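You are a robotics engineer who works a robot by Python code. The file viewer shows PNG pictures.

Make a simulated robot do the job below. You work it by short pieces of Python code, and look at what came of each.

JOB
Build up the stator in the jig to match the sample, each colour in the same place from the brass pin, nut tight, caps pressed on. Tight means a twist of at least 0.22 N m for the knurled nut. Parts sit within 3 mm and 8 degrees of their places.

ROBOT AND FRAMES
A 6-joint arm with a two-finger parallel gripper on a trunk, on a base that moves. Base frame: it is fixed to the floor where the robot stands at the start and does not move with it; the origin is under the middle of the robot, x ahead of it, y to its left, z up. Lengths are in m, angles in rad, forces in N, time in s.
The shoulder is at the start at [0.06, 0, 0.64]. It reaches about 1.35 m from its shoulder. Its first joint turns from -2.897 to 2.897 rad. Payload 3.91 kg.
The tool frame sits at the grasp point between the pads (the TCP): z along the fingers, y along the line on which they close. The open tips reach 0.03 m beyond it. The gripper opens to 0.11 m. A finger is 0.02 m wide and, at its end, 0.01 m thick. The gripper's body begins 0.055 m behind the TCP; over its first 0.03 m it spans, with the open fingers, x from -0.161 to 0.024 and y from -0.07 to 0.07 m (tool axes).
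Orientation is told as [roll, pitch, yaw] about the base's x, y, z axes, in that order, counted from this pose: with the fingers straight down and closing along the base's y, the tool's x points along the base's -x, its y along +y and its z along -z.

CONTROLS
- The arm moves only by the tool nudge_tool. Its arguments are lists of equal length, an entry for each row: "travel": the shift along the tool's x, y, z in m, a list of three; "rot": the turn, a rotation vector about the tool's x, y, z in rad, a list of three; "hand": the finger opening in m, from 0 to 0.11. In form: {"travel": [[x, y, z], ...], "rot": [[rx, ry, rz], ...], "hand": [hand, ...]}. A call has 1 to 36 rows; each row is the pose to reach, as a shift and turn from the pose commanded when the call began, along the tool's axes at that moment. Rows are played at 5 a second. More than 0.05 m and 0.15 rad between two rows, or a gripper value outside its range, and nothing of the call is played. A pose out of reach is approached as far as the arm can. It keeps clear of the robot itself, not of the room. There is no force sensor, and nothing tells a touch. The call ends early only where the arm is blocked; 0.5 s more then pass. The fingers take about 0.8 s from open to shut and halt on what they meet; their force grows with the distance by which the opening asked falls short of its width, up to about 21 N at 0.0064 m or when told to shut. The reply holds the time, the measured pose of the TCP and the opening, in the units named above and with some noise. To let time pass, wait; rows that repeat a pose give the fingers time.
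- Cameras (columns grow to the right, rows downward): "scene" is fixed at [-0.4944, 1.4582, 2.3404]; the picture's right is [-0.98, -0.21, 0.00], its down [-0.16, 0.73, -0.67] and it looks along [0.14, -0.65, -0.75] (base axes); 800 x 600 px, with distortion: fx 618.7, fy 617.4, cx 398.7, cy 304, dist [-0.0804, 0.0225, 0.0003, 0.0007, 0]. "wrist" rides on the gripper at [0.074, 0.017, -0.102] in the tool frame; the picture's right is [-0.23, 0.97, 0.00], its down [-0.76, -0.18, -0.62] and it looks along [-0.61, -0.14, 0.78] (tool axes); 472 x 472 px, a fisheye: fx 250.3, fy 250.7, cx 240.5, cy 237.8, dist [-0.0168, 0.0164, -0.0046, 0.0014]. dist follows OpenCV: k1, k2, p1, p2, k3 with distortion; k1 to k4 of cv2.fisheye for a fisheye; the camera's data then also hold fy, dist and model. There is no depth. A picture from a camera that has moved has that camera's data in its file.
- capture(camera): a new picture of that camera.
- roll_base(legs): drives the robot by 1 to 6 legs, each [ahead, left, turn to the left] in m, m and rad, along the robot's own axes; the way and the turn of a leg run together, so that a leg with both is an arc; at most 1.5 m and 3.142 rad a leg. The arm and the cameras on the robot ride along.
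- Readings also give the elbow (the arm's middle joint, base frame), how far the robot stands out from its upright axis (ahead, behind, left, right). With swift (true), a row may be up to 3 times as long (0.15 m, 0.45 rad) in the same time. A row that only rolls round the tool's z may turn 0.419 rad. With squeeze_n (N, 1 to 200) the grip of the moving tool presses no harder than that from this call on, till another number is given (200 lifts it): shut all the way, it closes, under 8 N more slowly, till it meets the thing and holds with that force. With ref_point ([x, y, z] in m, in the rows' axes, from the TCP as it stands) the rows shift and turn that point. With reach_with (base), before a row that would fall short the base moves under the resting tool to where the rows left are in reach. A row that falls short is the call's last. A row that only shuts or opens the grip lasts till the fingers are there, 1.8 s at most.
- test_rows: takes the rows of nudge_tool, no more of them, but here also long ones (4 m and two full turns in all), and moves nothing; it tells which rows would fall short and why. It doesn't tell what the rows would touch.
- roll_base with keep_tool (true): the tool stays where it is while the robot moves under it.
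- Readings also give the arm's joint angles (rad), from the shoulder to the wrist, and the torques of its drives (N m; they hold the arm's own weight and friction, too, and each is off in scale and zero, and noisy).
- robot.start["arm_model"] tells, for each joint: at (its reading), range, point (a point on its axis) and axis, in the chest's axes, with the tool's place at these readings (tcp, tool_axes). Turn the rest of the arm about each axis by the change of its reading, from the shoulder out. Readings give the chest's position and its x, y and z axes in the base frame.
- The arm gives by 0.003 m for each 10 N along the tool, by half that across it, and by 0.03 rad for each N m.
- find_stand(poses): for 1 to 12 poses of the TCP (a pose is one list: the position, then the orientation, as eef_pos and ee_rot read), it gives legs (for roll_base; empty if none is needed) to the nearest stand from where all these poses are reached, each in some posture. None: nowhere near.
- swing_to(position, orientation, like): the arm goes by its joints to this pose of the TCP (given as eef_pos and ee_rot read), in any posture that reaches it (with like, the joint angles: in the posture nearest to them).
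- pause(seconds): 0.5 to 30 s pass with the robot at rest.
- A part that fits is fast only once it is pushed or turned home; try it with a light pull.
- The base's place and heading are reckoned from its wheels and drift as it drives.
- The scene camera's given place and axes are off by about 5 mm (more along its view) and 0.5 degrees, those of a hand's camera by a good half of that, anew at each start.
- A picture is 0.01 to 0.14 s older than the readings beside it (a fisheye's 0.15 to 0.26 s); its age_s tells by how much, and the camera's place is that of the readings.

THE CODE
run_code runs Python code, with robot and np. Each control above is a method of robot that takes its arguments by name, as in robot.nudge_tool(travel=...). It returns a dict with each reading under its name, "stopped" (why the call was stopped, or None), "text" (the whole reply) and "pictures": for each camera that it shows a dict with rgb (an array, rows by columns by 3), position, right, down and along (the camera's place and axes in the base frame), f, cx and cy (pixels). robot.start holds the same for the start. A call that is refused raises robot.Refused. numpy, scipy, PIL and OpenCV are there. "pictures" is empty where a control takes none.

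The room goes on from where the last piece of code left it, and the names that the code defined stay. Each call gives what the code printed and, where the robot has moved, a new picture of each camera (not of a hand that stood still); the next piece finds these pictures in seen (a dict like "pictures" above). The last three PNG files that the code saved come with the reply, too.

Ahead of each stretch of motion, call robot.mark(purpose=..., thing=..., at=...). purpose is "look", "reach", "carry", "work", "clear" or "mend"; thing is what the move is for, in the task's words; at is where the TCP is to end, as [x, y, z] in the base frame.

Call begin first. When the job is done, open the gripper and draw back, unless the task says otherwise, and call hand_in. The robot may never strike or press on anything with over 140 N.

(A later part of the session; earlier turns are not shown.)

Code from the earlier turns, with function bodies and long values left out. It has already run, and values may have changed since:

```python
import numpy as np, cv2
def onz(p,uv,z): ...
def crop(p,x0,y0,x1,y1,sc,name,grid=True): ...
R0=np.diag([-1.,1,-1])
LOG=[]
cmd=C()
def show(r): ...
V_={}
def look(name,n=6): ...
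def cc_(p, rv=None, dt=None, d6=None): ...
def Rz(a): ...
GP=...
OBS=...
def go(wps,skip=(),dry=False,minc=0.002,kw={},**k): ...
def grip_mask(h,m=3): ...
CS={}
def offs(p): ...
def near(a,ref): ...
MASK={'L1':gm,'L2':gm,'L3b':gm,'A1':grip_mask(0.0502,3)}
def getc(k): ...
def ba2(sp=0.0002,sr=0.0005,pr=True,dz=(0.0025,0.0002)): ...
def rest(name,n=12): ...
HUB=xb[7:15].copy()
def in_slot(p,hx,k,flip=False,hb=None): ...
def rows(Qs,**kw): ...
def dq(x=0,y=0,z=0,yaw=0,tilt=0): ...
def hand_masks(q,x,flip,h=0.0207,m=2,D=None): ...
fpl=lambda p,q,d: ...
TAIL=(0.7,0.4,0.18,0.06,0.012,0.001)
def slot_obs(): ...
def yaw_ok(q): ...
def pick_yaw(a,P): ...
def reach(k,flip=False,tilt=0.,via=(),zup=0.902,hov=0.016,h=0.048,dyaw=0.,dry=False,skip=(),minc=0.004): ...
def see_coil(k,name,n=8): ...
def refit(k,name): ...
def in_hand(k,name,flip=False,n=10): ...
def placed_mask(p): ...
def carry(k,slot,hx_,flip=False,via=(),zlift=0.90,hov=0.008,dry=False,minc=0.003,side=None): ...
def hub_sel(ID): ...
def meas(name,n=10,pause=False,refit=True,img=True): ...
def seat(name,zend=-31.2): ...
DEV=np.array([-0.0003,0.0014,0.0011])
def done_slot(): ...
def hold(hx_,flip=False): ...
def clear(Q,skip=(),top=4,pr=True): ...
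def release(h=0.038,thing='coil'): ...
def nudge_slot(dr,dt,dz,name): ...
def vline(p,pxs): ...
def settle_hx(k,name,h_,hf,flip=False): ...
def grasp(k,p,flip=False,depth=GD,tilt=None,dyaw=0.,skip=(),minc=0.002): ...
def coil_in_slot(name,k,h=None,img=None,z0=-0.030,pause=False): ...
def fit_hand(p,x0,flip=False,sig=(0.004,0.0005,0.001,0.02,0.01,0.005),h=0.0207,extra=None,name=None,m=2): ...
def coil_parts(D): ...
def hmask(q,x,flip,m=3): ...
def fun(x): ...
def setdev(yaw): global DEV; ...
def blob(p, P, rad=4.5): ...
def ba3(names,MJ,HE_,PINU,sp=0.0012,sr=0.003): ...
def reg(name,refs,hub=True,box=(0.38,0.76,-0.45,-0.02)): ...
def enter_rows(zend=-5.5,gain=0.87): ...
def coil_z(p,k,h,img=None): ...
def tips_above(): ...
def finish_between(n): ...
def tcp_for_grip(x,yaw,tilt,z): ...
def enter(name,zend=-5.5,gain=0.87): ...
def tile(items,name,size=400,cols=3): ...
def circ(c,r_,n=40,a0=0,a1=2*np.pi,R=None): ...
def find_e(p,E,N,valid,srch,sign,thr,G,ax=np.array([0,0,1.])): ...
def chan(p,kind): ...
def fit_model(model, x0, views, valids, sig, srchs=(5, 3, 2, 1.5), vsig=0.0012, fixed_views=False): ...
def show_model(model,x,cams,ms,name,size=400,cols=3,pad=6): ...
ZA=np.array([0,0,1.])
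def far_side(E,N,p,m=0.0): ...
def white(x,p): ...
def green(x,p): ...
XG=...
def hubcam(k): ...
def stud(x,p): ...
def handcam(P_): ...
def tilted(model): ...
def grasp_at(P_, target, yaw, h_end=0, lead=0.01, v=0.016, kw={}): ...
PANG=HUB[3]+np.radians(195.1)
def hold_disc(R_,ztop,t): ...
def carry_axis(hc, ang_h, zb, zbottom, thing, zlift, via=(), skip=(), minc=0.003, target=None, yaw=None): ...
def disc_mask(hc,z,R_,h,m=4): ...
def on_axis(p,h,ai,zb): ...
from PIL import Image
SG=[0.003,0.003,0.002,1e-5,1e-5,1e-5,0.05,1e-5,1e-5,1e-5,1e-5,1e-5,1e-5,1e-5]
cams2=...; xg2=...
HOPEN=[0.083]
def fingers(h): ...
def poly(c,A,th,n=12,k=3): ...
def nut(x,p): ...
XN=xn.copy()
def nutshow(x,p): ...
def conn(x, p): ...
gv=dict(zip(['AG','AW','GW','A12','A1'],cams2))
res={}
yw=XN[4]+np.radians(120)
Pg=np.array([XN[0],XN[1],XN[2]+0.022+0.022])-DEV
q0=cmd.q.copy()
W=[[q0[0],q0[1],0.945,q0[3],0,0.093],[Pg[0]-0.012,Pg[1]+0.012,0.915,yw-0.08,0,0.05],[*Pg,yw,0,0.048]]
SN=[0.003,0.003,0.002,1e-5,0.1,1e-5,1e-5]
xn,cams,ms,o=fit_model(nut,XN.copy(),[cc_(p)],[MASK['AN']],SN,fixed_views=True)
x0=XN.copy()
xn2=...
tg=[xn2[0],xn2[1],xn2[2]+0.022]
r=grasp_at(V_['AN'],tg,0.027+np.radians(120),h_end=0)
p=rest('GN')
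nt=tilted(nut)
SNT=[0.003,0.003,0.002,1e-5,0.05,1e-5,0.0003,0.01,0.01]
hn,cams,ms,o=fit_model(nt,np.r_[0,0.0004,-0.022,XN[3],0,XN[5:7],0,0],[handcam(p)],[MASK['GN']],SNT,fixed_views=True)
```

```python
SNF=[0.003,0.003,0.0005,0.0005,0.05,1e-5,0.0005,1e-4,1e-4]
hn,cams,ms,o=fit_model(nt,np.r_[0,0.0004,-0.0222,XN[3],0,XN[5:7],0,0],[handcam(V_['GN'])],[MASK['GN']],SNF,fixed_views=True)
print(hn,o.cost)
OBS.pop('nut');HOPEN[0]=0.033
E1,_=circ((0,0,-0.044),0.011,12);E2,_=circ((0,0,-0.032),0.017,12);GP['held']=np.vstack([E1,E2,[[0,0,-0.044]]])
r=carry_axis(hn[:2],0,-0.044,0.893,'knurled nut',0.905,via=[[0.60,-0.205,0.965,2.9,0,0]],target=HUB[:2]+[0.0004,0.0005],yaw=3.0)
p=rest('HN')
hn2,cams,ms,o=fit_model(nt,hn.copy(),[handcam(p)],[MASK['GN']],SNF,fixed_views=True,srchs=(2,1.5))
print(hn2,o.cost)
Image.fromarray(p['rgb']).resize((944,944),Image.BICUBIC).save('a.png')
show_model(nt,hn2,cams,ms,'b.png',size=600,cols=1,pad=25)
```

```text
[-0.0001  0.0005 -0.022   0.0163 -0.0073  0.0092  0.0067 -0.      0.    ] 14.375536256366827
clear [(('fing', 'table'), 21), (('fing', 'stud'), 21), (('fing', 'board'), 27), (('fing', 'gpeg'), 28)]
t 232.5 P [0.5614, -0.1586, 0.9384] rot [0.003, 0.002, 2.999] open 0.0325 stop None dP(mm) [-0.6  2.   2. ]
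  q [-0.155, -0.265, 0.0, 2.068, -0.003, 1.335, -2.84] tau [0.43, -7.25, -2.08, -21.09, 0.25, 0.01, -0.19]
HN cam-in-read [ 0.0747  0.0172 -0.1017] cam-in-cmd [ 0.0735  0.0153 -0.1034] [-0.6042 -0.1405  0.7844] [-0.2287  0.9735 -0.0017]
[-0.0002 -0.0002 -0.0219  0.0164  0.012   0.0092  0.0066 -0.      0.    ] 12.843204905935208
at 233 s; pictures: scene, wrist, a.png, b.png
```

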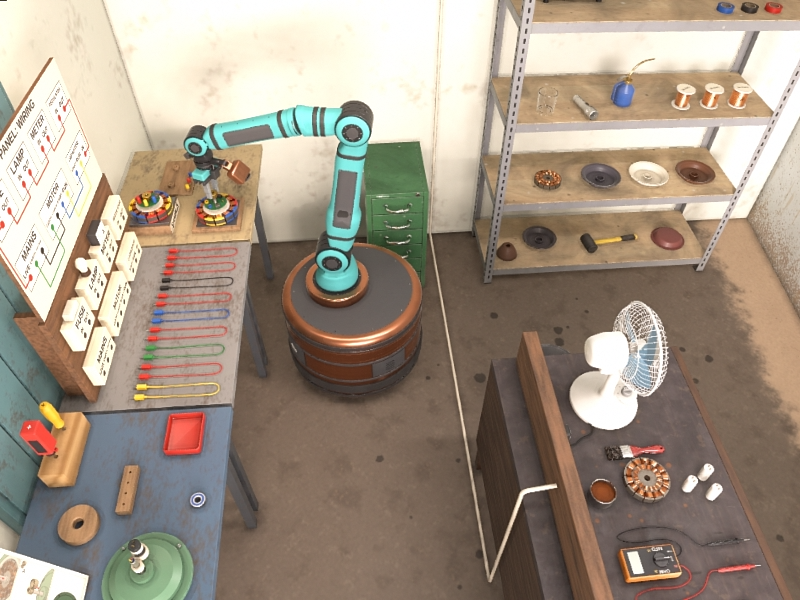

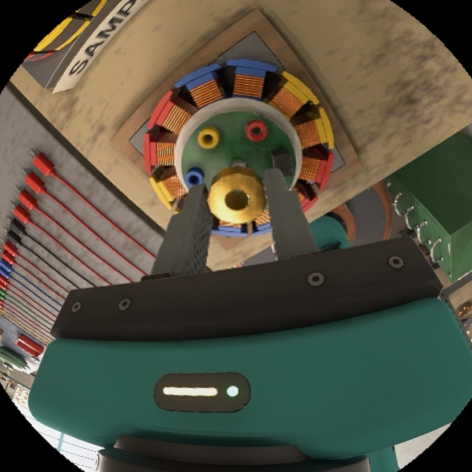

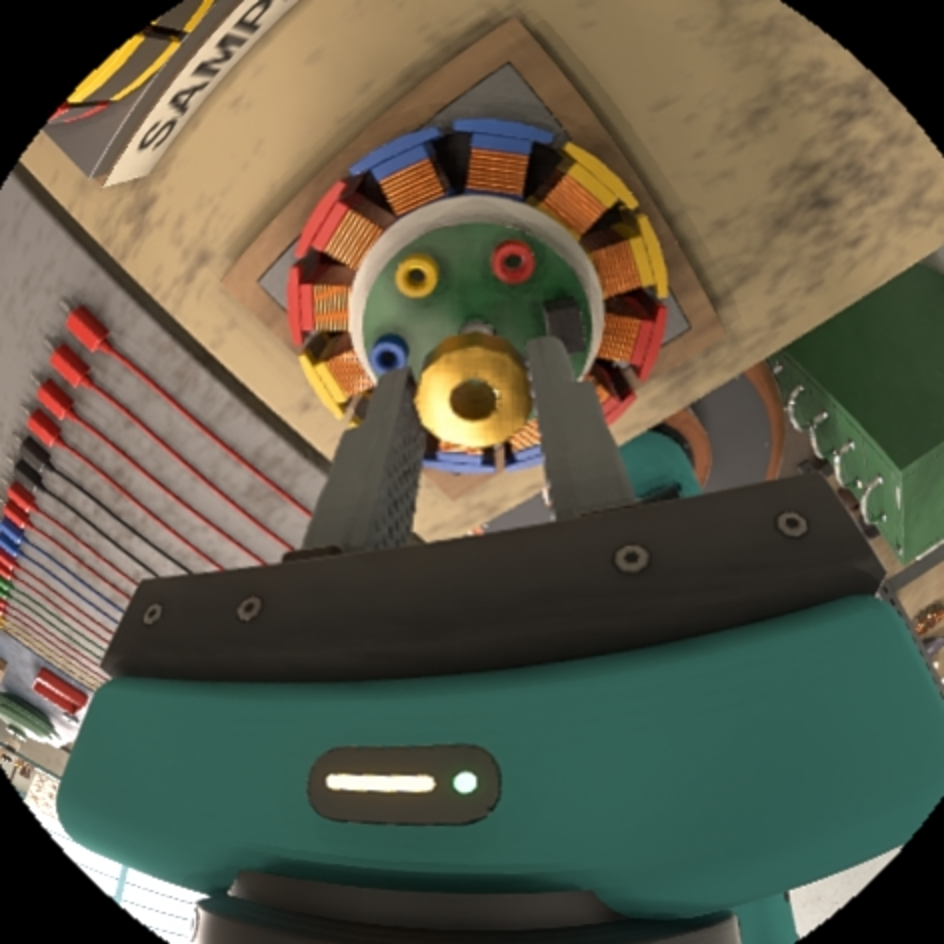

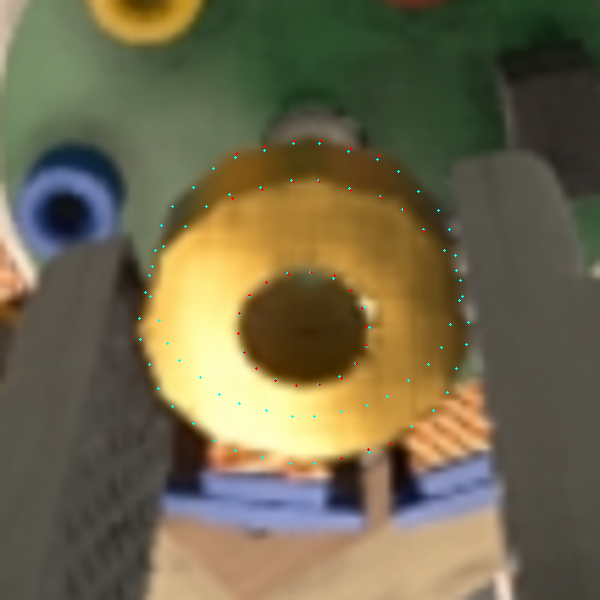

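```python
p=V_['HN']
print(list(CS.keys()))
print({k:round(float(np.arctan2(*( -V_[k]['cR'][:2,0])[::-1])),2) for k in CS if k in V_})
MASK['HN']=disc_mask((0,0),-0.027,0.021,0.033,3)
c=reg('HN',[k for k in ('HW','IW','H7','E7','H6','H5','H2','H3','H4','H8','H9','H10','H11','H12','E3','E4') if k in CS and k in MASK],hub=False)
def nut_off(c,hc=(-0.0001,0.0004),zb=-0.044,tg=None):
    X=c['tP']+c['tR']@R0@np.array([hc[0],hc[1],zb]);tg=HUB[:2] if tg is None else tg
    print('off mm',np.round((X[:2]-tg)*1000,2),'z',round(X[2],4),'tilt',np.round(-c['tR'][:2,2]*1000,1));return X
nut_off(c)
def green2(x,p):
    o=green(x,p);o[0]=o[0][:2]+('L',1,12)+o[0][5:];o[1]=o[1][:2]+('L',1,12)+o[1][5:];return o
xb0=np.r_[HUB[:2],0.8698,XG[3:6],PANG,XG[7:]]
xb,cams,ms,o=fit_model(green2,xb0,[c],[MASK['HN']],SG,fixed_views=True,srchs=(3,2,1.5))
print(xb[:3]-np.r_[HUB[:2],0],xb[6]-PANG,o.cost)
show_model(green2,xb,cams,ms,'b.png',size=900,cols=1,pad=10)
```

```text
['A1', 'L1', 'L2', 'L3b', 'G1', 'H1', 'H1b', 'H2', 'E3b', 'H4', 'H5', 'H6', 'H7', 'E7', 'Z7', 'HW', 'IW', 'JW', 'HG', 'JG']
{'A1': -1.79, 'L1': 0.3, 'L2': 0.3, 'L3b': 0.3, 'G1': -1.79, 'H1': -1.54, 'H1b': -1.54, 'H2': -0.5, 'E3b': 1.6, 'H4': 2.64, 'H5': 0.55, 'H6': -2.59, 'H7': 0.03, 'E7': 0.03, 'Z7': 0.03, 'HW': 0.31, 'IW': 0.31, 'JW': 0.31, 'HG': 0.29, 'JG': 0.29}
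reg {'HW': 209, 'IW': 207, 'H7': 163, 'E7': 152, 'H6': 217, 'H5': 65, 'H2': 84, 'H4': 23} [-0.7  -0.27  0.32  7.66  4.14 -1.12]
off mm [ 0.26 -0.6 ] z 0.8935 tilt [ 1.8 -5. ]
[ 0.0001 -0.0003  0.8695] -0.0017861432670644994 34.23638478475723
at 233 s; pictures: b.png
```

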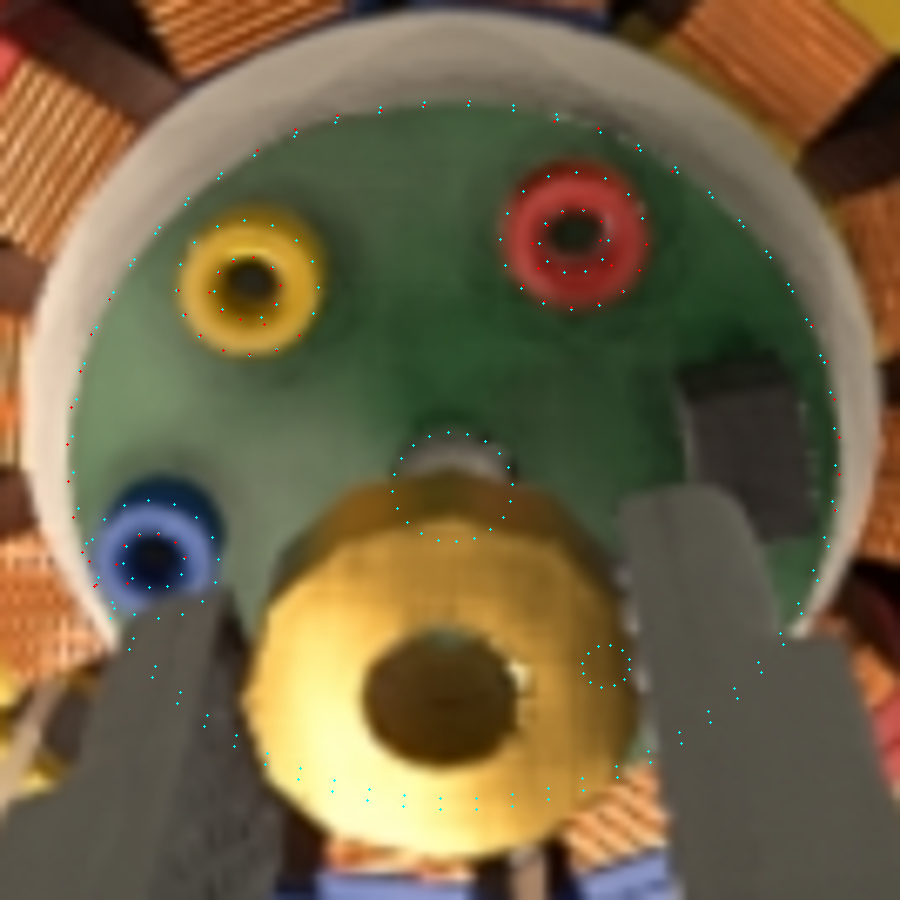

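```python
def feel(n=12):
    rs=[robot.capture(camera='wrist') for i in range(n)]
    P=np.array([r['eef_pos'] for r in rs]);T=np.array([r['joint torques'] for r in rs]);J=np.array([r['joint angles'] for r in rs]);Y=np.array([r['ee_rot'] for r in rs])
    print('feel dP',np.round((P.mean(0)-cmd.P)*1000,1),'sd',np.round(P.std(0)*1000,1),'tau',np.round(T.mean(0),2),'sd',np.round(T.std(0),2),'q',np.round(J.mean(0),4),'rot',np.round(Y.mean(0),3),'t',rs[-1]['time']);return P.mean(0),T.mean(0),J.mean(0)
f0=feel()
q0=cmd.q.copy()
robot.mark(purpose='carry',thing='knurled nut',at=(q0[:3]+[0,0,-0.011]).tolist())
r=rows([q0+dq(-0.0002,0.0004,-z) for z in (0.002,0.005,0.008,0.010,0.0108,0.011)])
p=look('IN',12);f1=feel()
MASK['IN']=MASK['HN']
c=reg('IN',['HN','HW','IW','H7','E7','H6'],hub=False);nut_off(c)
hn3,cams,ms,o=fit_model(nt,hn2.copy(),[handcam(p)],[MASK['GN']],SNF,fixed_views=True,srchs=(2,1.5));print(hn3)
crop(p,170,110,310,250,7,'a.png');
```

```text
Traceback (most recent call last):
  File "code117", line 6, in <module>
    f0=feel()
  File "code117", line 4, in feel
    P=np.array([r['eef_pos'] for r in rs]);T=np.array([r['joint torques'] for r in rs]);J=np.array([r['joint angles'] for r in rs]);Y=np.array([r['ee_rot'] for r in rs])
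                ~^^^^^^^^^^^
KeyError: 'eef_pos'
at 233 s; pictures: none, as the robot has not moved
```

```python
show(LOG[-1])
q0=cmd.q.copy()
robot.mark(purpose='carry',thing='knurled nut',at=(q0[:3]+[0,0,-0.011]).tolist())
r=rows([q0+dq(-0.0002,0.0004,-z) for z in (0.002,0.005,0.008,0.010,0.0108,0.011)])
p=look('IN',12)
MASK['IN']=MASK['HN']
c=reg('IN',['HN','HW','IW','H7','E7','H6'],hub=False);nut_off(c)
hn3,cams,ms,o=fit_model(nt,hn2.copy(),[handcam(p)],[MASK['GN']],SNF,fixed_views=True,srchs=(2,1.5));print(hn3)
crop(p,170,110,310,250,7,'a.png');
```

```text
t 233.0 P [0.5613, -0.1588, 0.9379] rot [0.003, 0.002, 2.999] open 0.0325 stop None dP(mm) [-0.7  1.8  1.5]
  q [-0.155, -0.265, 0.0, 2.07, -0.003, 1.335, -2.84] tau [0.35, -7.98, -1.63, -20.95, 0.29, -0.01, -0.21]
t 234.4 P [0.561, -0.1585, 0.9247] rot [0.002, 0.002, 2.999] open 0.0325 stop None dP(mm) [-0.8  1.7 -0.7]
  q [-0.155, -0.264, 0.0, 2.087, -0.003, 1.314, -2.84] tau [-0.17, -7.56, -1.95, -20.46, 0.18, -0.15, -0.14]
IN cam-in-read [ 0.0736  0.0169 -0.1031] cam-in-cmd [ 0.0724  0.0153 -0.1026] [-0.6057 -0.1408  0.7831] [-0.2281  0.9736 -0.0014]
reg {'HN': 238, 'HW': 189, 'IW': 187, 'H7': 150, 'E7': 140, 'H6': 195} [ 0.62 -0.31  1.45  5.91  2.8  -1.74]
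off mm [ 0.06 -0.01] z 0.883 tilt [ 2.2 -4.3]
[-0.0003 -0.0003 -0.0217  0.0165 -0.0043  0.0092  0.0067 -0.      0.    ]
at 234 s; pictures: scene, wrist, a.png
```

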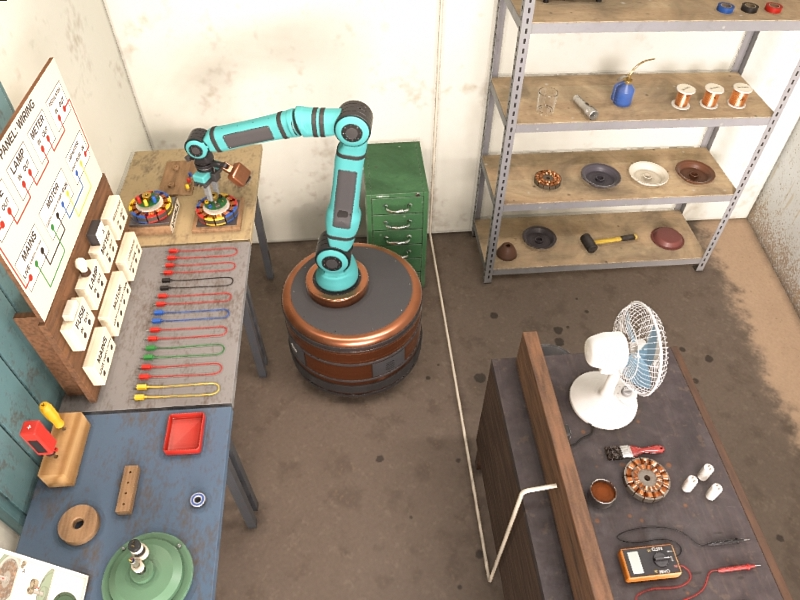

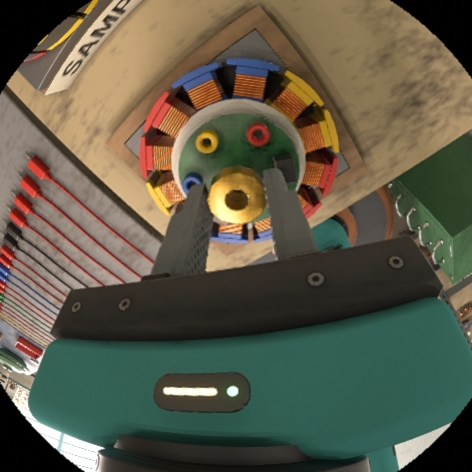

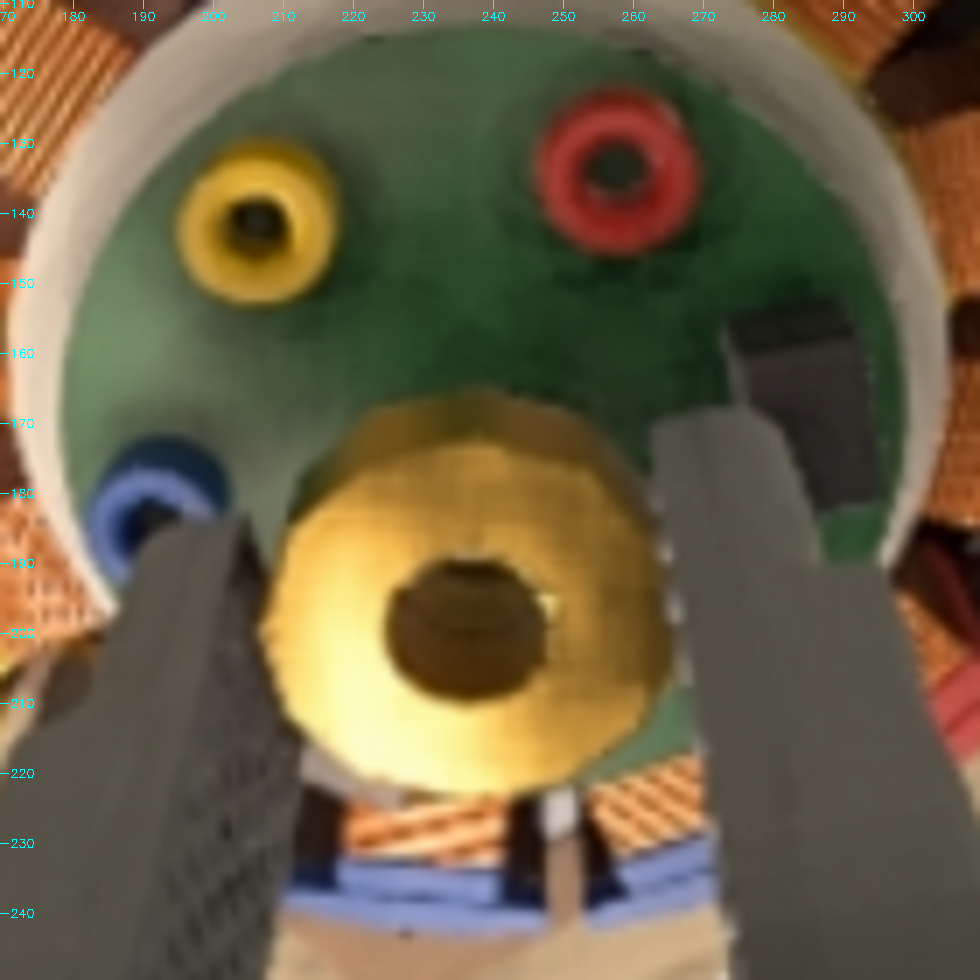

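```python
robot.mark(purpose='carry',thing='knurled nut',at=(cmd.q[:3]+[0,0,-0.012]).tolist())
for dzs in ((0.002,0.0045,0.006),(0.002,0.0035),(0.002,0.003)):
    q0=cmd.q.copy();r=rows([q0+dq(0,0,-z) for z in dzs]);t=r['joint torques']
    if (t[1]+7.6)+(t[3]+20.8)>3.0: break
p=look('JN',12)
MASK['JN']=MASK['HN']
c=reg('JN',['HN','IN','HW','IW','H7','E7','H6'],hub=False);nut_off(c)
hn3,cams,ms,o=fit_model(nt,hn2.copy(),[handcam(p)],[MASK['GN']],SNF,fixed_views=True,srchs=(2,1.5));print(hn3,cmd.q)
crop(p,170,110,310,250,7,'a.png');
```

```text
t 235.4 P [0.5602, -0.1593, 0.92] rot [0.003, 0.002, 2.999] open 0.0325 stop None dP(mm) [-1.6  0.9  0.6]
  q [-0.155, -0.262, 0.0, 2.098, -0.003, 1.302, -2.84] tau [0.79, -8.3, -1.81, -20.68, 0.26, -0.06, -0.12]
t 236.1 P [0.561, -0.1576, 0.9173] rot [0.0, 0.003, 3.001] open 0.0312 stop None dP(mm) [-0.8  2.6  1.4]
  q [-0.155, -0.26, 0.0, 2.1, -0.002, 1.297, -2.841] tau [-0.89, -6.38, -1.58, -19.26, -0.44, 0.65, 0.04]
t 236.6 P [0.561, -0.1576, 0.9173] rot [0.002, 0.003, 3.001] open 0.0311 stop None dP(mm) [-0.8  2.6  4.4]
  q [-0.155, -0.26, 0.0, 2.1, -0.003, 1.297, -2.841] tau [0.12, -3.47, -0.95, -15.32, 0.14, -0.06, -0.15]
JN cam-in-read [ 0.0733  0.019  -0.1029] cam-in-cmd [ 0.0718  0.0163 -0.1076] [-0.6045 -0.1402  0.7842] [-0.2267  0.974  -0.0006]
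reg {'HN': 219, 'IN': 221, 'HW': 179, 'IW': 177, 'H7': 146, 'E7': 137, 'H6': 184} [ 1.45  0.19  0.51  6.91  3.64 -3.03]
off mm [ 0.4  -0.46] z 0.8744 tilt [ 1.1 -5.4]
[ 0.0004 -0.0002 -0.0217  0.0164 -0.0786  0.0092  0.0066 -0.      0.    ] [ 0.5618 -0.1602  0.9129  3.      0.      0.    ]
at 237 s; pictures: scene, wrist, a.png
```

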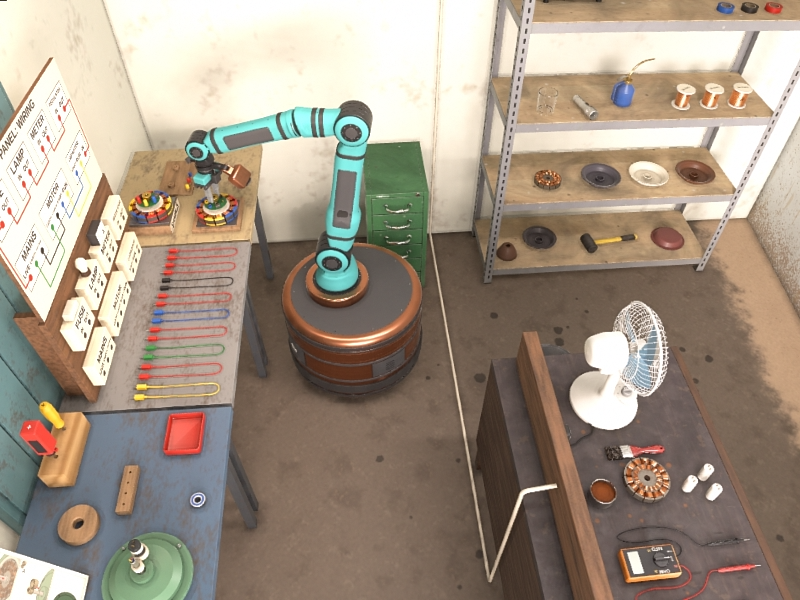

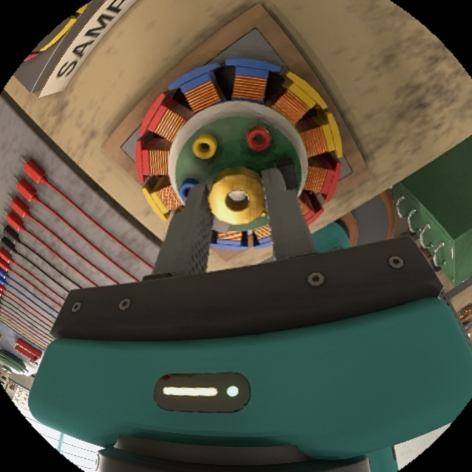

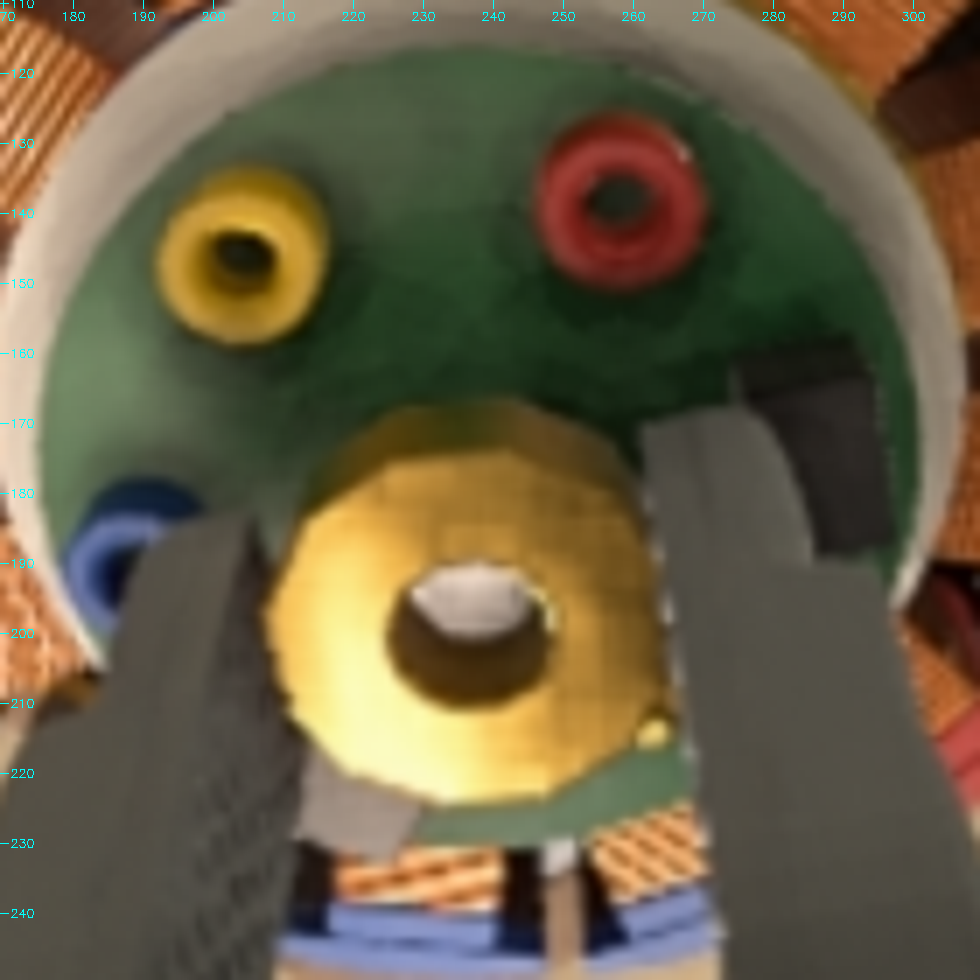

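```python
ECC=np.array([0.0011,0,0]);AX=cmd.q[:3]+Rz(cmd.q[3])@ECC
def qn(yaw,z,h=0): 
    P=AX-Rz(yaw)@ECC;return np.array([P[0],P[1],z,yaw,0,h])
def ramp(total,w):
    st=[0.35,0.7]+[1.]*max(0,int(np.ceil(abs(total)/w-2.15)))+[0.7,0.3,0.1];s=np.cumsum(st);return s/s[-1]
def stroke(y1,z1,w=0.30,h=0,z0=None):
    y0=cmd.q[3];z0=cmd.q[2] if z0 is None else z0;s=ramp(y1-y0,w)
    return rows([qn(y0+(y1-y0)*a,z0+(z1-z0)*a,h) for a in s])
robot.mark(purpose='work',thing='knurled nut',at=qn(-1.2,cmd.q[2]+0.001)[:3].tolist())
z0=cmd.q[2]+0.0022
try:
    r=stroke(-1.2,z0-0.0013,z0=z0)
except robot.Refused as e:
    print('refused',e);r=stroke(-1.2,z0-0.0013,w=0.14,z0=z0)
p=rest('KN');show(LOG[-1])
MASK['KN']=MASK['HN']
c=reg('KN',['HN','H1','HW','IW','H7','E7','H6','H2'],hub=False);nut_off(c)
hn4,cams,ms,o=fit_model(nt,hn3.copy(),[handcam(p)],[MASK['GN']],SNF[:4]+[0.2]+SNF[5:],fixed_views=True,srchs=(2,1.5));print(hn4,cmd.q)
crop(p,170,110,310,250,7,'a.png');
```

```text
t 240.5 P [0.559, -0.1568, 0.9165] rot [0.003, 0.002, -1.192] open 0.0311 stop None dP(mm) [-1.3  2.2  2.7]
  q [-0.155, -0.262, 0.0, 2.105, 0.003, 1.297, 1.349] tau [-0.02, -3.96, -1.71, -16.32, 0.02, -0.2, -0.19]
KN cam-in-read [ 0.0721  0.0179 -0.103 ] cam-in-cmd [ 0.0745  0.0166 -0.1059] [-0.6059 -0.1357  0.7839] [-0.2217  0.9751 -0.0026]
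t 241.0 P [0.559, -0.1568, 0.9165] rot [0.003, 0.002, -1.193] open 0.0311 stop None dP(mm) [-1.3  2.2  2.7]
  q [-0.155, -0.262, 0.0, 2.103, 0.003, 1.297, 1.351] tau [0.51, -3.73, -2.4, -16.97, -0.16, -0.02, 0.04]
reg {'HN': 28, 'H1': 8, 'HW': 7, 'IW': 6, 'H7': 12, 'E7': 12, 'H2': 33} [-0.86 -0.48 -0.68  7.02 -6.56  1.97]
off mm [-0.74 -0.29] z 0.8724 tilt [-8.7 -9.8]
[ 0.0002  0.0004 -0.0218  0.0166 -0.1294  0.0092  0.0062 -0.      0.    ] [ 0.5603 -0.159   0.9138 -1.2     0.      0.    ]
at 241 s; pictures: scene, wrist, a.png
```

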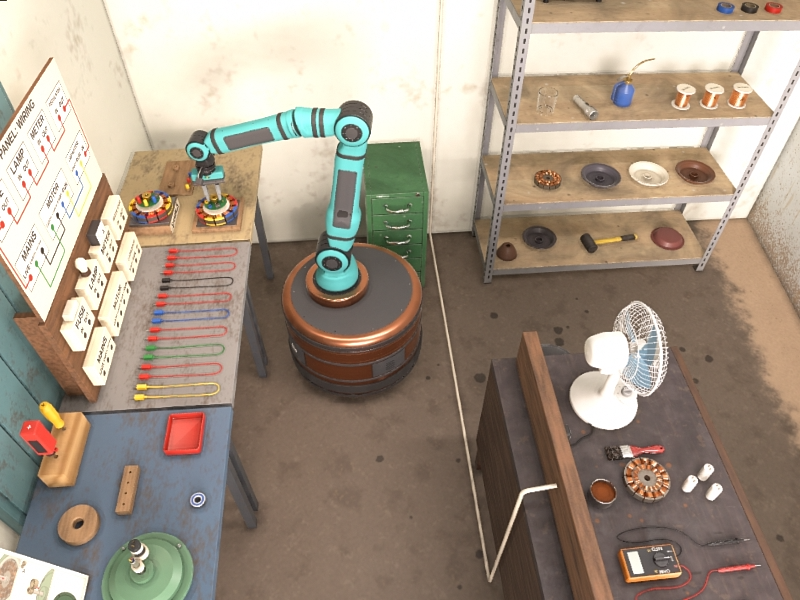

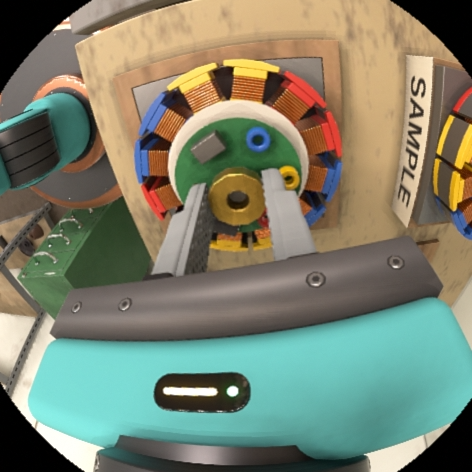

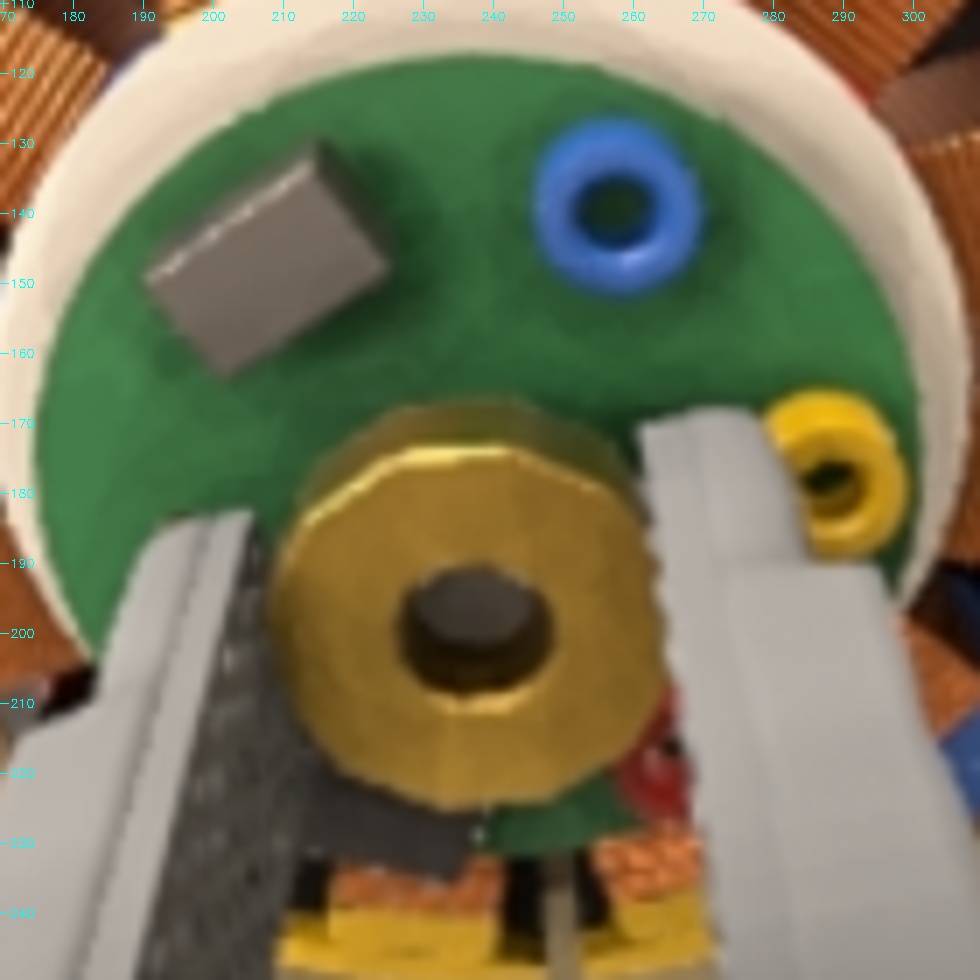

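```python
def board_in_hand(k,mask=None,pr=True,z0=-0.048):
    P=V_[k];yaw=np.arctan2(*(-P['cR'][:2,0])[::-1]);mask=MASK['HN'] if mask is None else mask
    x0=np.r_[0,0.0004,z0,XG[3:6],PANG-yaw,XG[7:]]
    x,cams,ms,o=fit_model(green3,x0,[handcam(P)],[mask],SG,fixed_views=True,srchs=(4,3,2,1.5))
    if pr:print(k,'board in hand mm',np.round(x[:3]*1000,2),'ang',round(near(x[6]+yaw-PANG,0),4),'cost',round(o.cost,1))
    return x,cams,ms
def green3(x,p):
    o=green2(x,p);o[2]=o[2][:5]+(np.zeros(20,bool),)+o[2][6:]
    for i in(5,7,9):o[i]=o[i][:5]+(np.zeros(10,bool),)+o[i][6:]
    return o
ims=[]
for k,z in(('HN',-0.068),('IN',-0.057),('JN',-0.049),('KN',-0.048)):
    x,cams,ms=board_in_hand(k,z0=z);show_model(green3,x,cams,ms,'t.png',size=600,cols=1);ims.append(np.array(Image.open('t.png')))
Image.fromarray(np.vstack([np.hstack(ims[:2]),np.hstack(ims[2:])])).save('a.png')
```

```text
HN board in hand mm [ -0.05   0.4  -68.  ] ang 0.0017 cost 8.8
IN board in hand mm [ -0.25   0.84 -57.41] ang 0.0009 cost 13.3
JN board in hand mm [  0.07   0.36 -48.96] ang -0.0007 cost 16.7
KN board in hand mm [  0.53   0.2  -48.02] ang -0.006 cost 14.8
at 241 s; pictures: t.png, a.png
```

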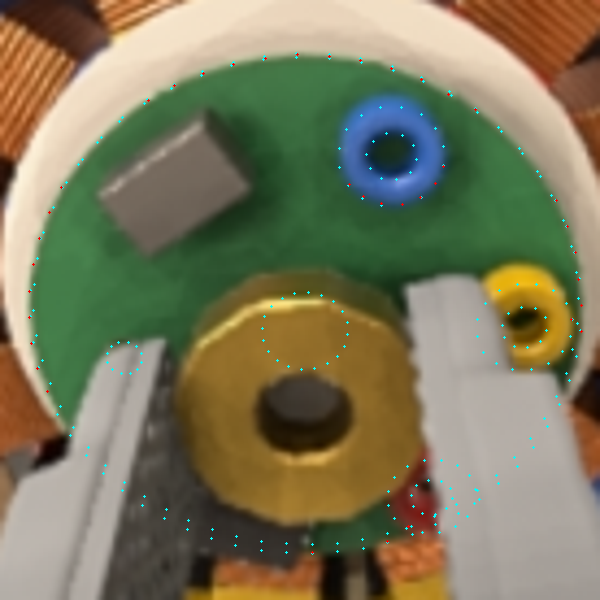

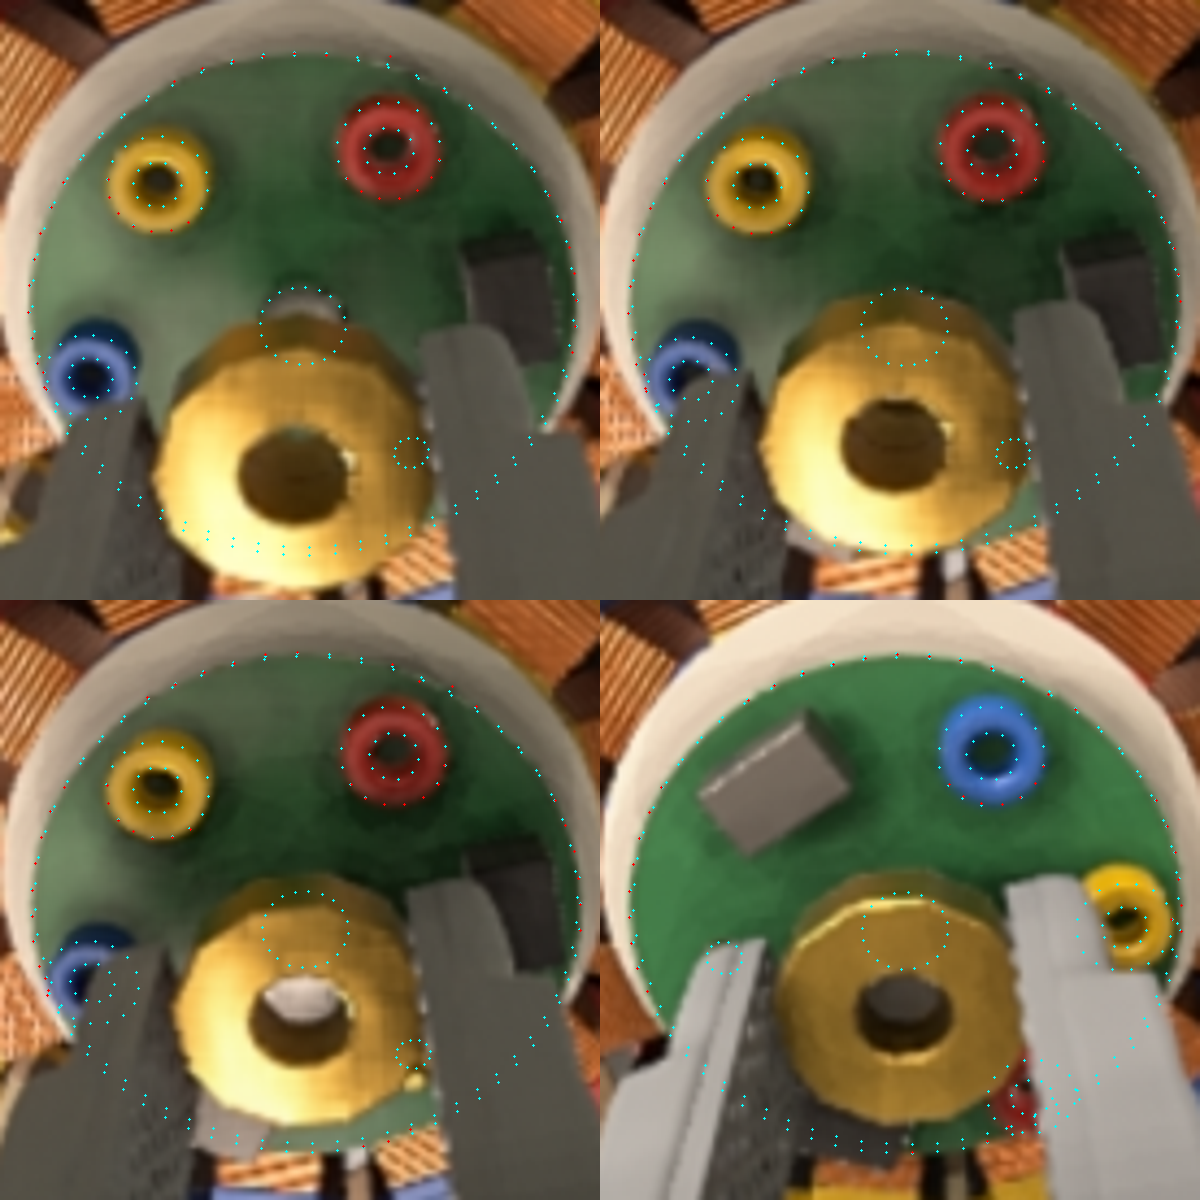

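```python
print([j['range'] for j in robot.start['arm_model']['joints']] if 'joints' in robot.start['arm_model'] else robot.start['arm_model'])
def stroke_rows(y0,y1,z0,z1,w=0.36,h=0):
    return [qn(y0+(y1-y0)*a,z0+(z1-z0)*a,h) for a in ramp(y1-y0,w)]
YA,YB=3.0,-2.68
robot.mark(purpose='work',thing='knurled nut',at=qn(YB,0.9140)[:3].tolist())
Q=stroke_rows(cmd.q[3],YB,cmd.q[2],0.9155,w=0.3)+[qn(YB,0.9155,0.043)]
r=rows(Q)
r=rows(stroke_rows(YB,YA,0.9155,0.9160,w=0.39,h=0.043)+[qn(YA,0.9160,0)])
p=look('LN0',6)
r=rows(stroke_rows(YA,YB,0.9160,0.9140,w=0.33))
p=rest('LN');show(LOG[-1])
for k in('LN0','LN'):
    board_in_hand(k,z0=-0.047)
    hn4,cams,ms,o=fit_model(nt,hn3.copy(),[handcam(V_[k])],[MASK['GN']],[0.003,0.003,0.001,0.0001,0.3]+SNF[5:],fixed_views=True,srchs=(2,1.5));print(hn4)
Image.fromarray(np.hstack([crop(V_[k],170,110,310,250,5,'a.png') for k in('LN0','LN')])).save('a.png')
```

```text
{'at': [1.18176, -0.03857, 0.0, 1.53292, -0.00105, 1.6448, -1.18246], 'range': [[-2.86234, 2.86234], [-1.46608, 2.05949], [0.0, 0.0], [0.03491, 2.56563], [-2.86234, 2.86234], [-2.00713, 2.00713], [-3.00197, 3.00197]], 'point': [[-0.0008, 0.0008, -0.1494], [-0.0011, 0.0011, 0.0006], [-0.004, 0.0077, 0.1783], [0.0068, -0.0195, 0.5948], [0.0716, -0.1777, 0.6547], [0.2123, -0.5209, 0.6839], [0.2124, -0.5212, 0.6139]], 'axis': [[0.0017, -0.0017, -1.0], [0.9252, 0.3794, 0.0009], [0.0, 0.0, 0.0], [0.9252, 0.3794, 0.0009], [0.3781, -0.9224, 0.0786], [0.9253, 0.3793, -0.0001], [0.0016, -0.0043, -1.0]], 'slides': [False, False, False, False, False, False, False], 'tcp': [0.2127, -0.5218, 0.4789], 'tool_axes': [[-1.0, -0.0007, -0.0016], [-0.0007, 1.0, -0.0043], [0.0016, -0.0043, -1.0]]}
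t 243.0 P [0.5613, -0.1583, 0.9149] rot [0.0, 0.001, -2.682] open 0.0429 stop None dP(mm) [-0.4  1.2 -0.6]
  q [-0.157, -0.26, 0.0, 2.105, -0.002, 1.293, 2.841] tau [0.11, -6.52, -2.67, -20.4, 0.17, 0.0, -0.13]
t 247.5 P [0.5598, -0.1589, 0.9158] rot [-0.005, -0.001, 3.0] open 0.0324 stop None dP(mm) [-2.   1.3 -0.2]
  q [-0.152, -0.26, 0.0, 2.103, 0.003, 1.297, -2.847] tau [0.38, -7.38, -1.37, -21.02, 0.34, 0.08, -0.14]
LN0 cam-in-read [ 0.0742  0.0172 -0.103 ] cam-in-cmd [ 0.0722  0.0167 -0.1026] [-0.6073 -0.1454  0.781 ] [-0.2285  0.9735  0.0036]
t 252.2 P [0.5597, -0.1576, 0.9139] rot [-0.001, -0.001, -2.684] open 0.0311 stop None dP(mm) [-2.   1.9 -0.1]
  q [-0.155, -0.258, 0.0, 2.105, -0.002, 1.295, 2.841] tau [0.74, -5.04, -2.0, -20.56, 0.16, -0.92, -0.13]
LN cam-in-read [ 0.0742  0.0179 -0.1038] cam-in-cmd [ 0.0734  0.0157 -0.1036] [-0.6075 -0.1455  0.7808] [-0.2321  0.9727  0.0007]
t 252.7 P [0.5597, -0.1577, 0.9139] rot [0.0, -0.002, -2.684] open 0.0311 stop None dP(mm) [-2.   1.8 -0.1]
  q [-0.155, -0.258, 0.0, 2.105, 0.0, 1.295, 2.843] tau [1.12, -4.66, -1.4, -19.95, 0.01, -0.96, -0.04]
LN0 board in hand mm [ -0.61   0.5  -47.04] ang 0.0013 cost 19.1
[-0.0005 -0.0002 -0.0211  0.0164 -0.0193  0.0092  0.0066 -0.      0.    ]
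LN board in hand mm [ -0.61   0.41 -45.18] ang 0.0063 cost 18.0
[-0.0004 -0.0002 -0.0222  0.0163 -0.0357  0.0092  0.007  -0.      0.    ]
at 253 s; pictures: scene, wrist, a.png
```

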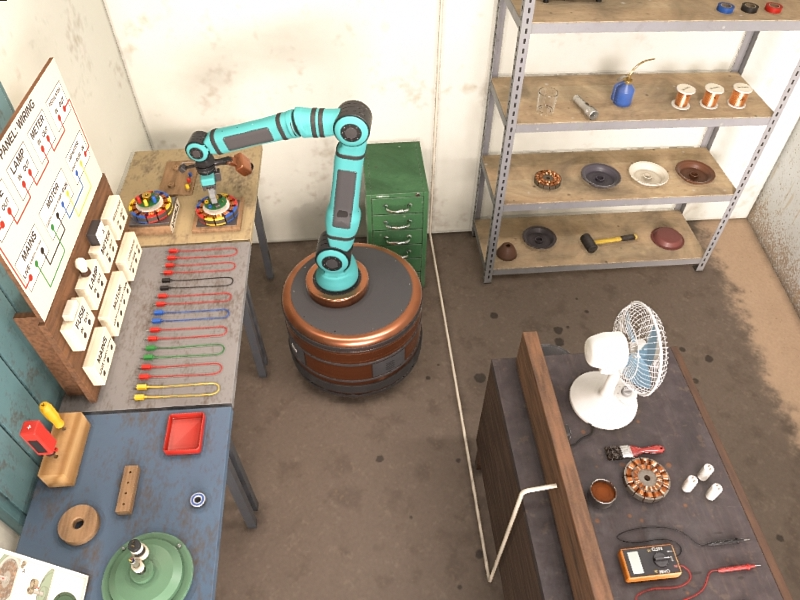

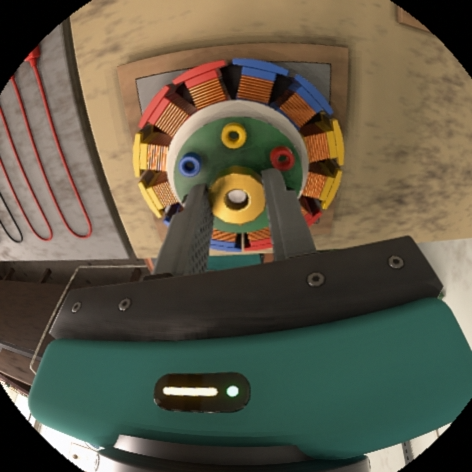

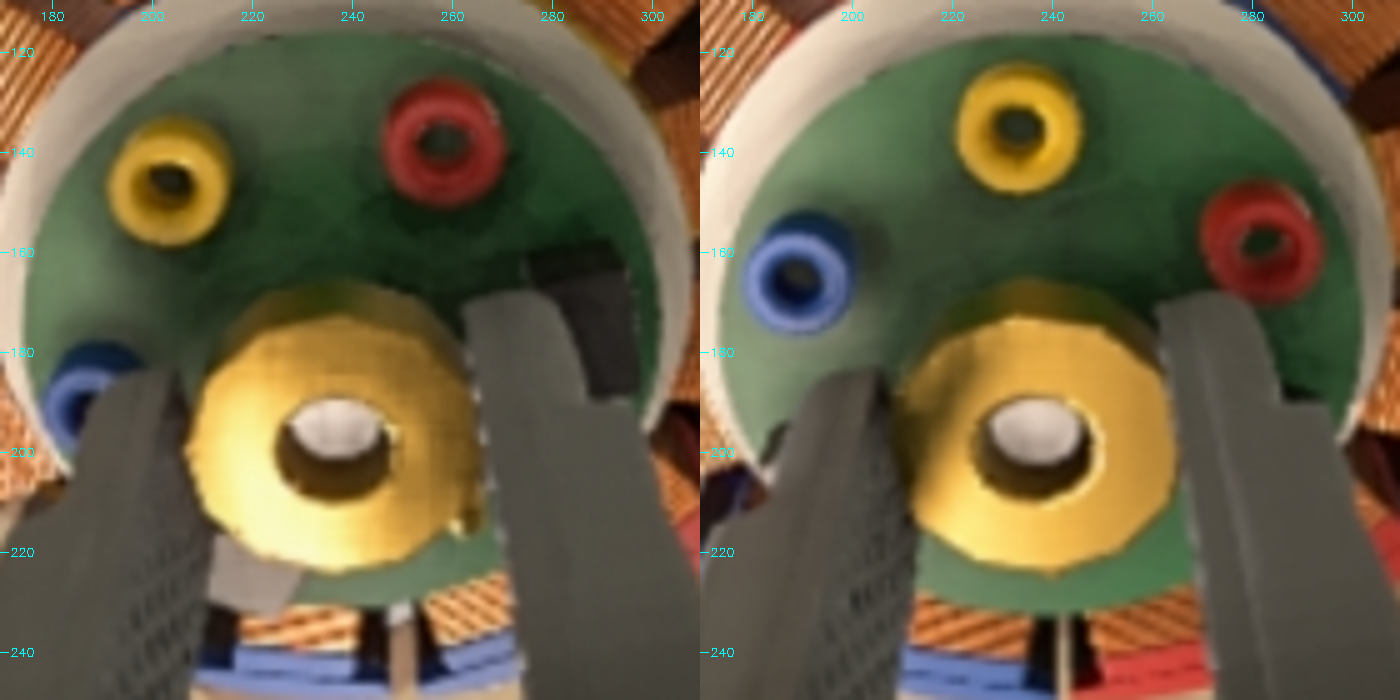

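```python
robot.mark(purpose='work',thing='knurled nut',at=qn(YB,0.9130)[:3].tolist())
r=rows([qn(YB,cmd.q[2],0.043)])
YA2=YB+np.radians(330)-0.04
print(YA2)
r=rows(stroke_rows(YB,YA2,cmd.q[2],0.9146,w=0.39,h=0.043)+[qn(YA2,0.9146,0)])
p=look('MN0',6)
def zof(y,ya=YA2,za=0.9146): return za-0.00175*(ya-y)/(2*np.pi)
for y1 in (YA2-2.6,YA2-4.2,YB):
    r=rows(stroke_rows(cmd.q[3],y1,cmd.q[2],zof(y1),w=0.28))
    if abs(r['joint torques'][6]+0.13)>0.25: break
p=rest('MN');show(LOG[-1])
for k in('MN0','MN'):
    board_in_hand(k,z0=-0.045)
    hn4,cams,ms,o=fit_model(nt,hn3.copy(),[handcam(V_[k])],[MASK['GN']],[0.003,0.003,0.001,0.0001,0.3]+SNF[5:],fixed_views=True,srchs=(2,1.5));print(hn4)
Image.fromarray(np.hstack([crop(V_[k],170,110,310,250,5,'a.png') for k in('MN0','MN')])).save('a.png')
```

```text
t 253.4 P [0.5615, -0.1585, 0.9128] rot [0.0, -0.003, -2.679] open 0.0431 stop None dP(mm) [-0.2  1.  -1.2]
  q [-0.155, -0.257, 0.0, 2.105, 0.0, 1.293, 2.836] tau [-0.97, -8.17, -1.62, -20.48, 0.04, 0.09, -0.09]
3.039586531581287
t 257.8 P [0.5608, -0.1578, 0.9139] rot [0.003, -0.001, 3.041] open 0.0325 stop None dP(mm) [-1.   2.3 -0.7]
  q [-0.155, -0.258, 0.0, 2.103, -0.003, 1.297, -2.882] tau [0.54, -7.16, -2.37, -20.05, 0.16, 0.09, -0.08]
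MN0 cam-in-read [ 0.0744  0.0173 -0.1042] cam-in-cmd [ 0.0733  0.0147 -0.1035] [-0.6083 -0.1365  0.7819] [-0.2256  0.9742 -0.0055]
t 260.9 P [0.5597, -0.1589, 0.9141] rot [0.002, 0.004, 0.443] open 0.0325 stop None dP(mm) [-0.   1.6  0.2]
  q [-0.154, -0.26, 0.0, 2.107, 0.0, 1.297, -0.288] tau [0.36, -8.07, -2.14, -21.47, 0.19, -0.25, -0.14]
t 263.2 P [0.5591, -0.1573, 0.9133] rot [0.004, 0.002, -1.163] open 0.0325 stop None dP(mm) [-1.2  1.7 -0.1]
  q [-0.157, -0.262, 0.0, 2.108, 0.0, 1.29, 1.321] tau [-0.94, -7.38, -2.06, -20.81, 0.85, 0.11, -0.08]
t 265.4 P [0.5611, -0.1566, 0.9134] rot [0.004, -0.002, -2.673] open 0.0325 stop None dP(mm) [-0.6  2.9  0.4]
  q [-0.157, -0.258, 0.0, 2.107, -0.005, 1.292, 2.836] tau [-0.19, -6.82, -1.22, -20.49, 0.1, 0.23, -0.12]
MN cam-in-read [ 0.0731  0.0183 -0.1023] cam-in-cmd [ 0.0742  0.0146 -0.1026] [-0.6095 -0.1353  0.7812] [-0.2226  0.9749 -0.0049]
t 265.9 P [0.5611, -0.1566, 0.9134] rot [0.004, -0.002, -2.673] open 0.0325 stop None dP(mm) [-0.6  2.9  0.4]
  q [-0.157, -0.258, 0.0, 2.107, -0.005, 1.292, 2.836] tau [0.17, -7.34, -2.2, -19.78, 0.11, 0.16, -0.11]
MN0 board in hand mm [ -0.49   0.33 -45.33] ang -0.0001 cost 21.4
[-0.0001 -0.0003 -0.0218  0.0163 -0.081   0.0092  0.0067 -0.      0.    ]
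MN board in hand mm [ -0.02   0.33 -43.99] ang -0.0049 cost 13.7
[ 0.0002 -0.0002 -0.0224  0.0163 -0.1008  0.0092  0.0069 -0.      0.    ]
at 266 s; pictures: scene, wrist, a.png
```

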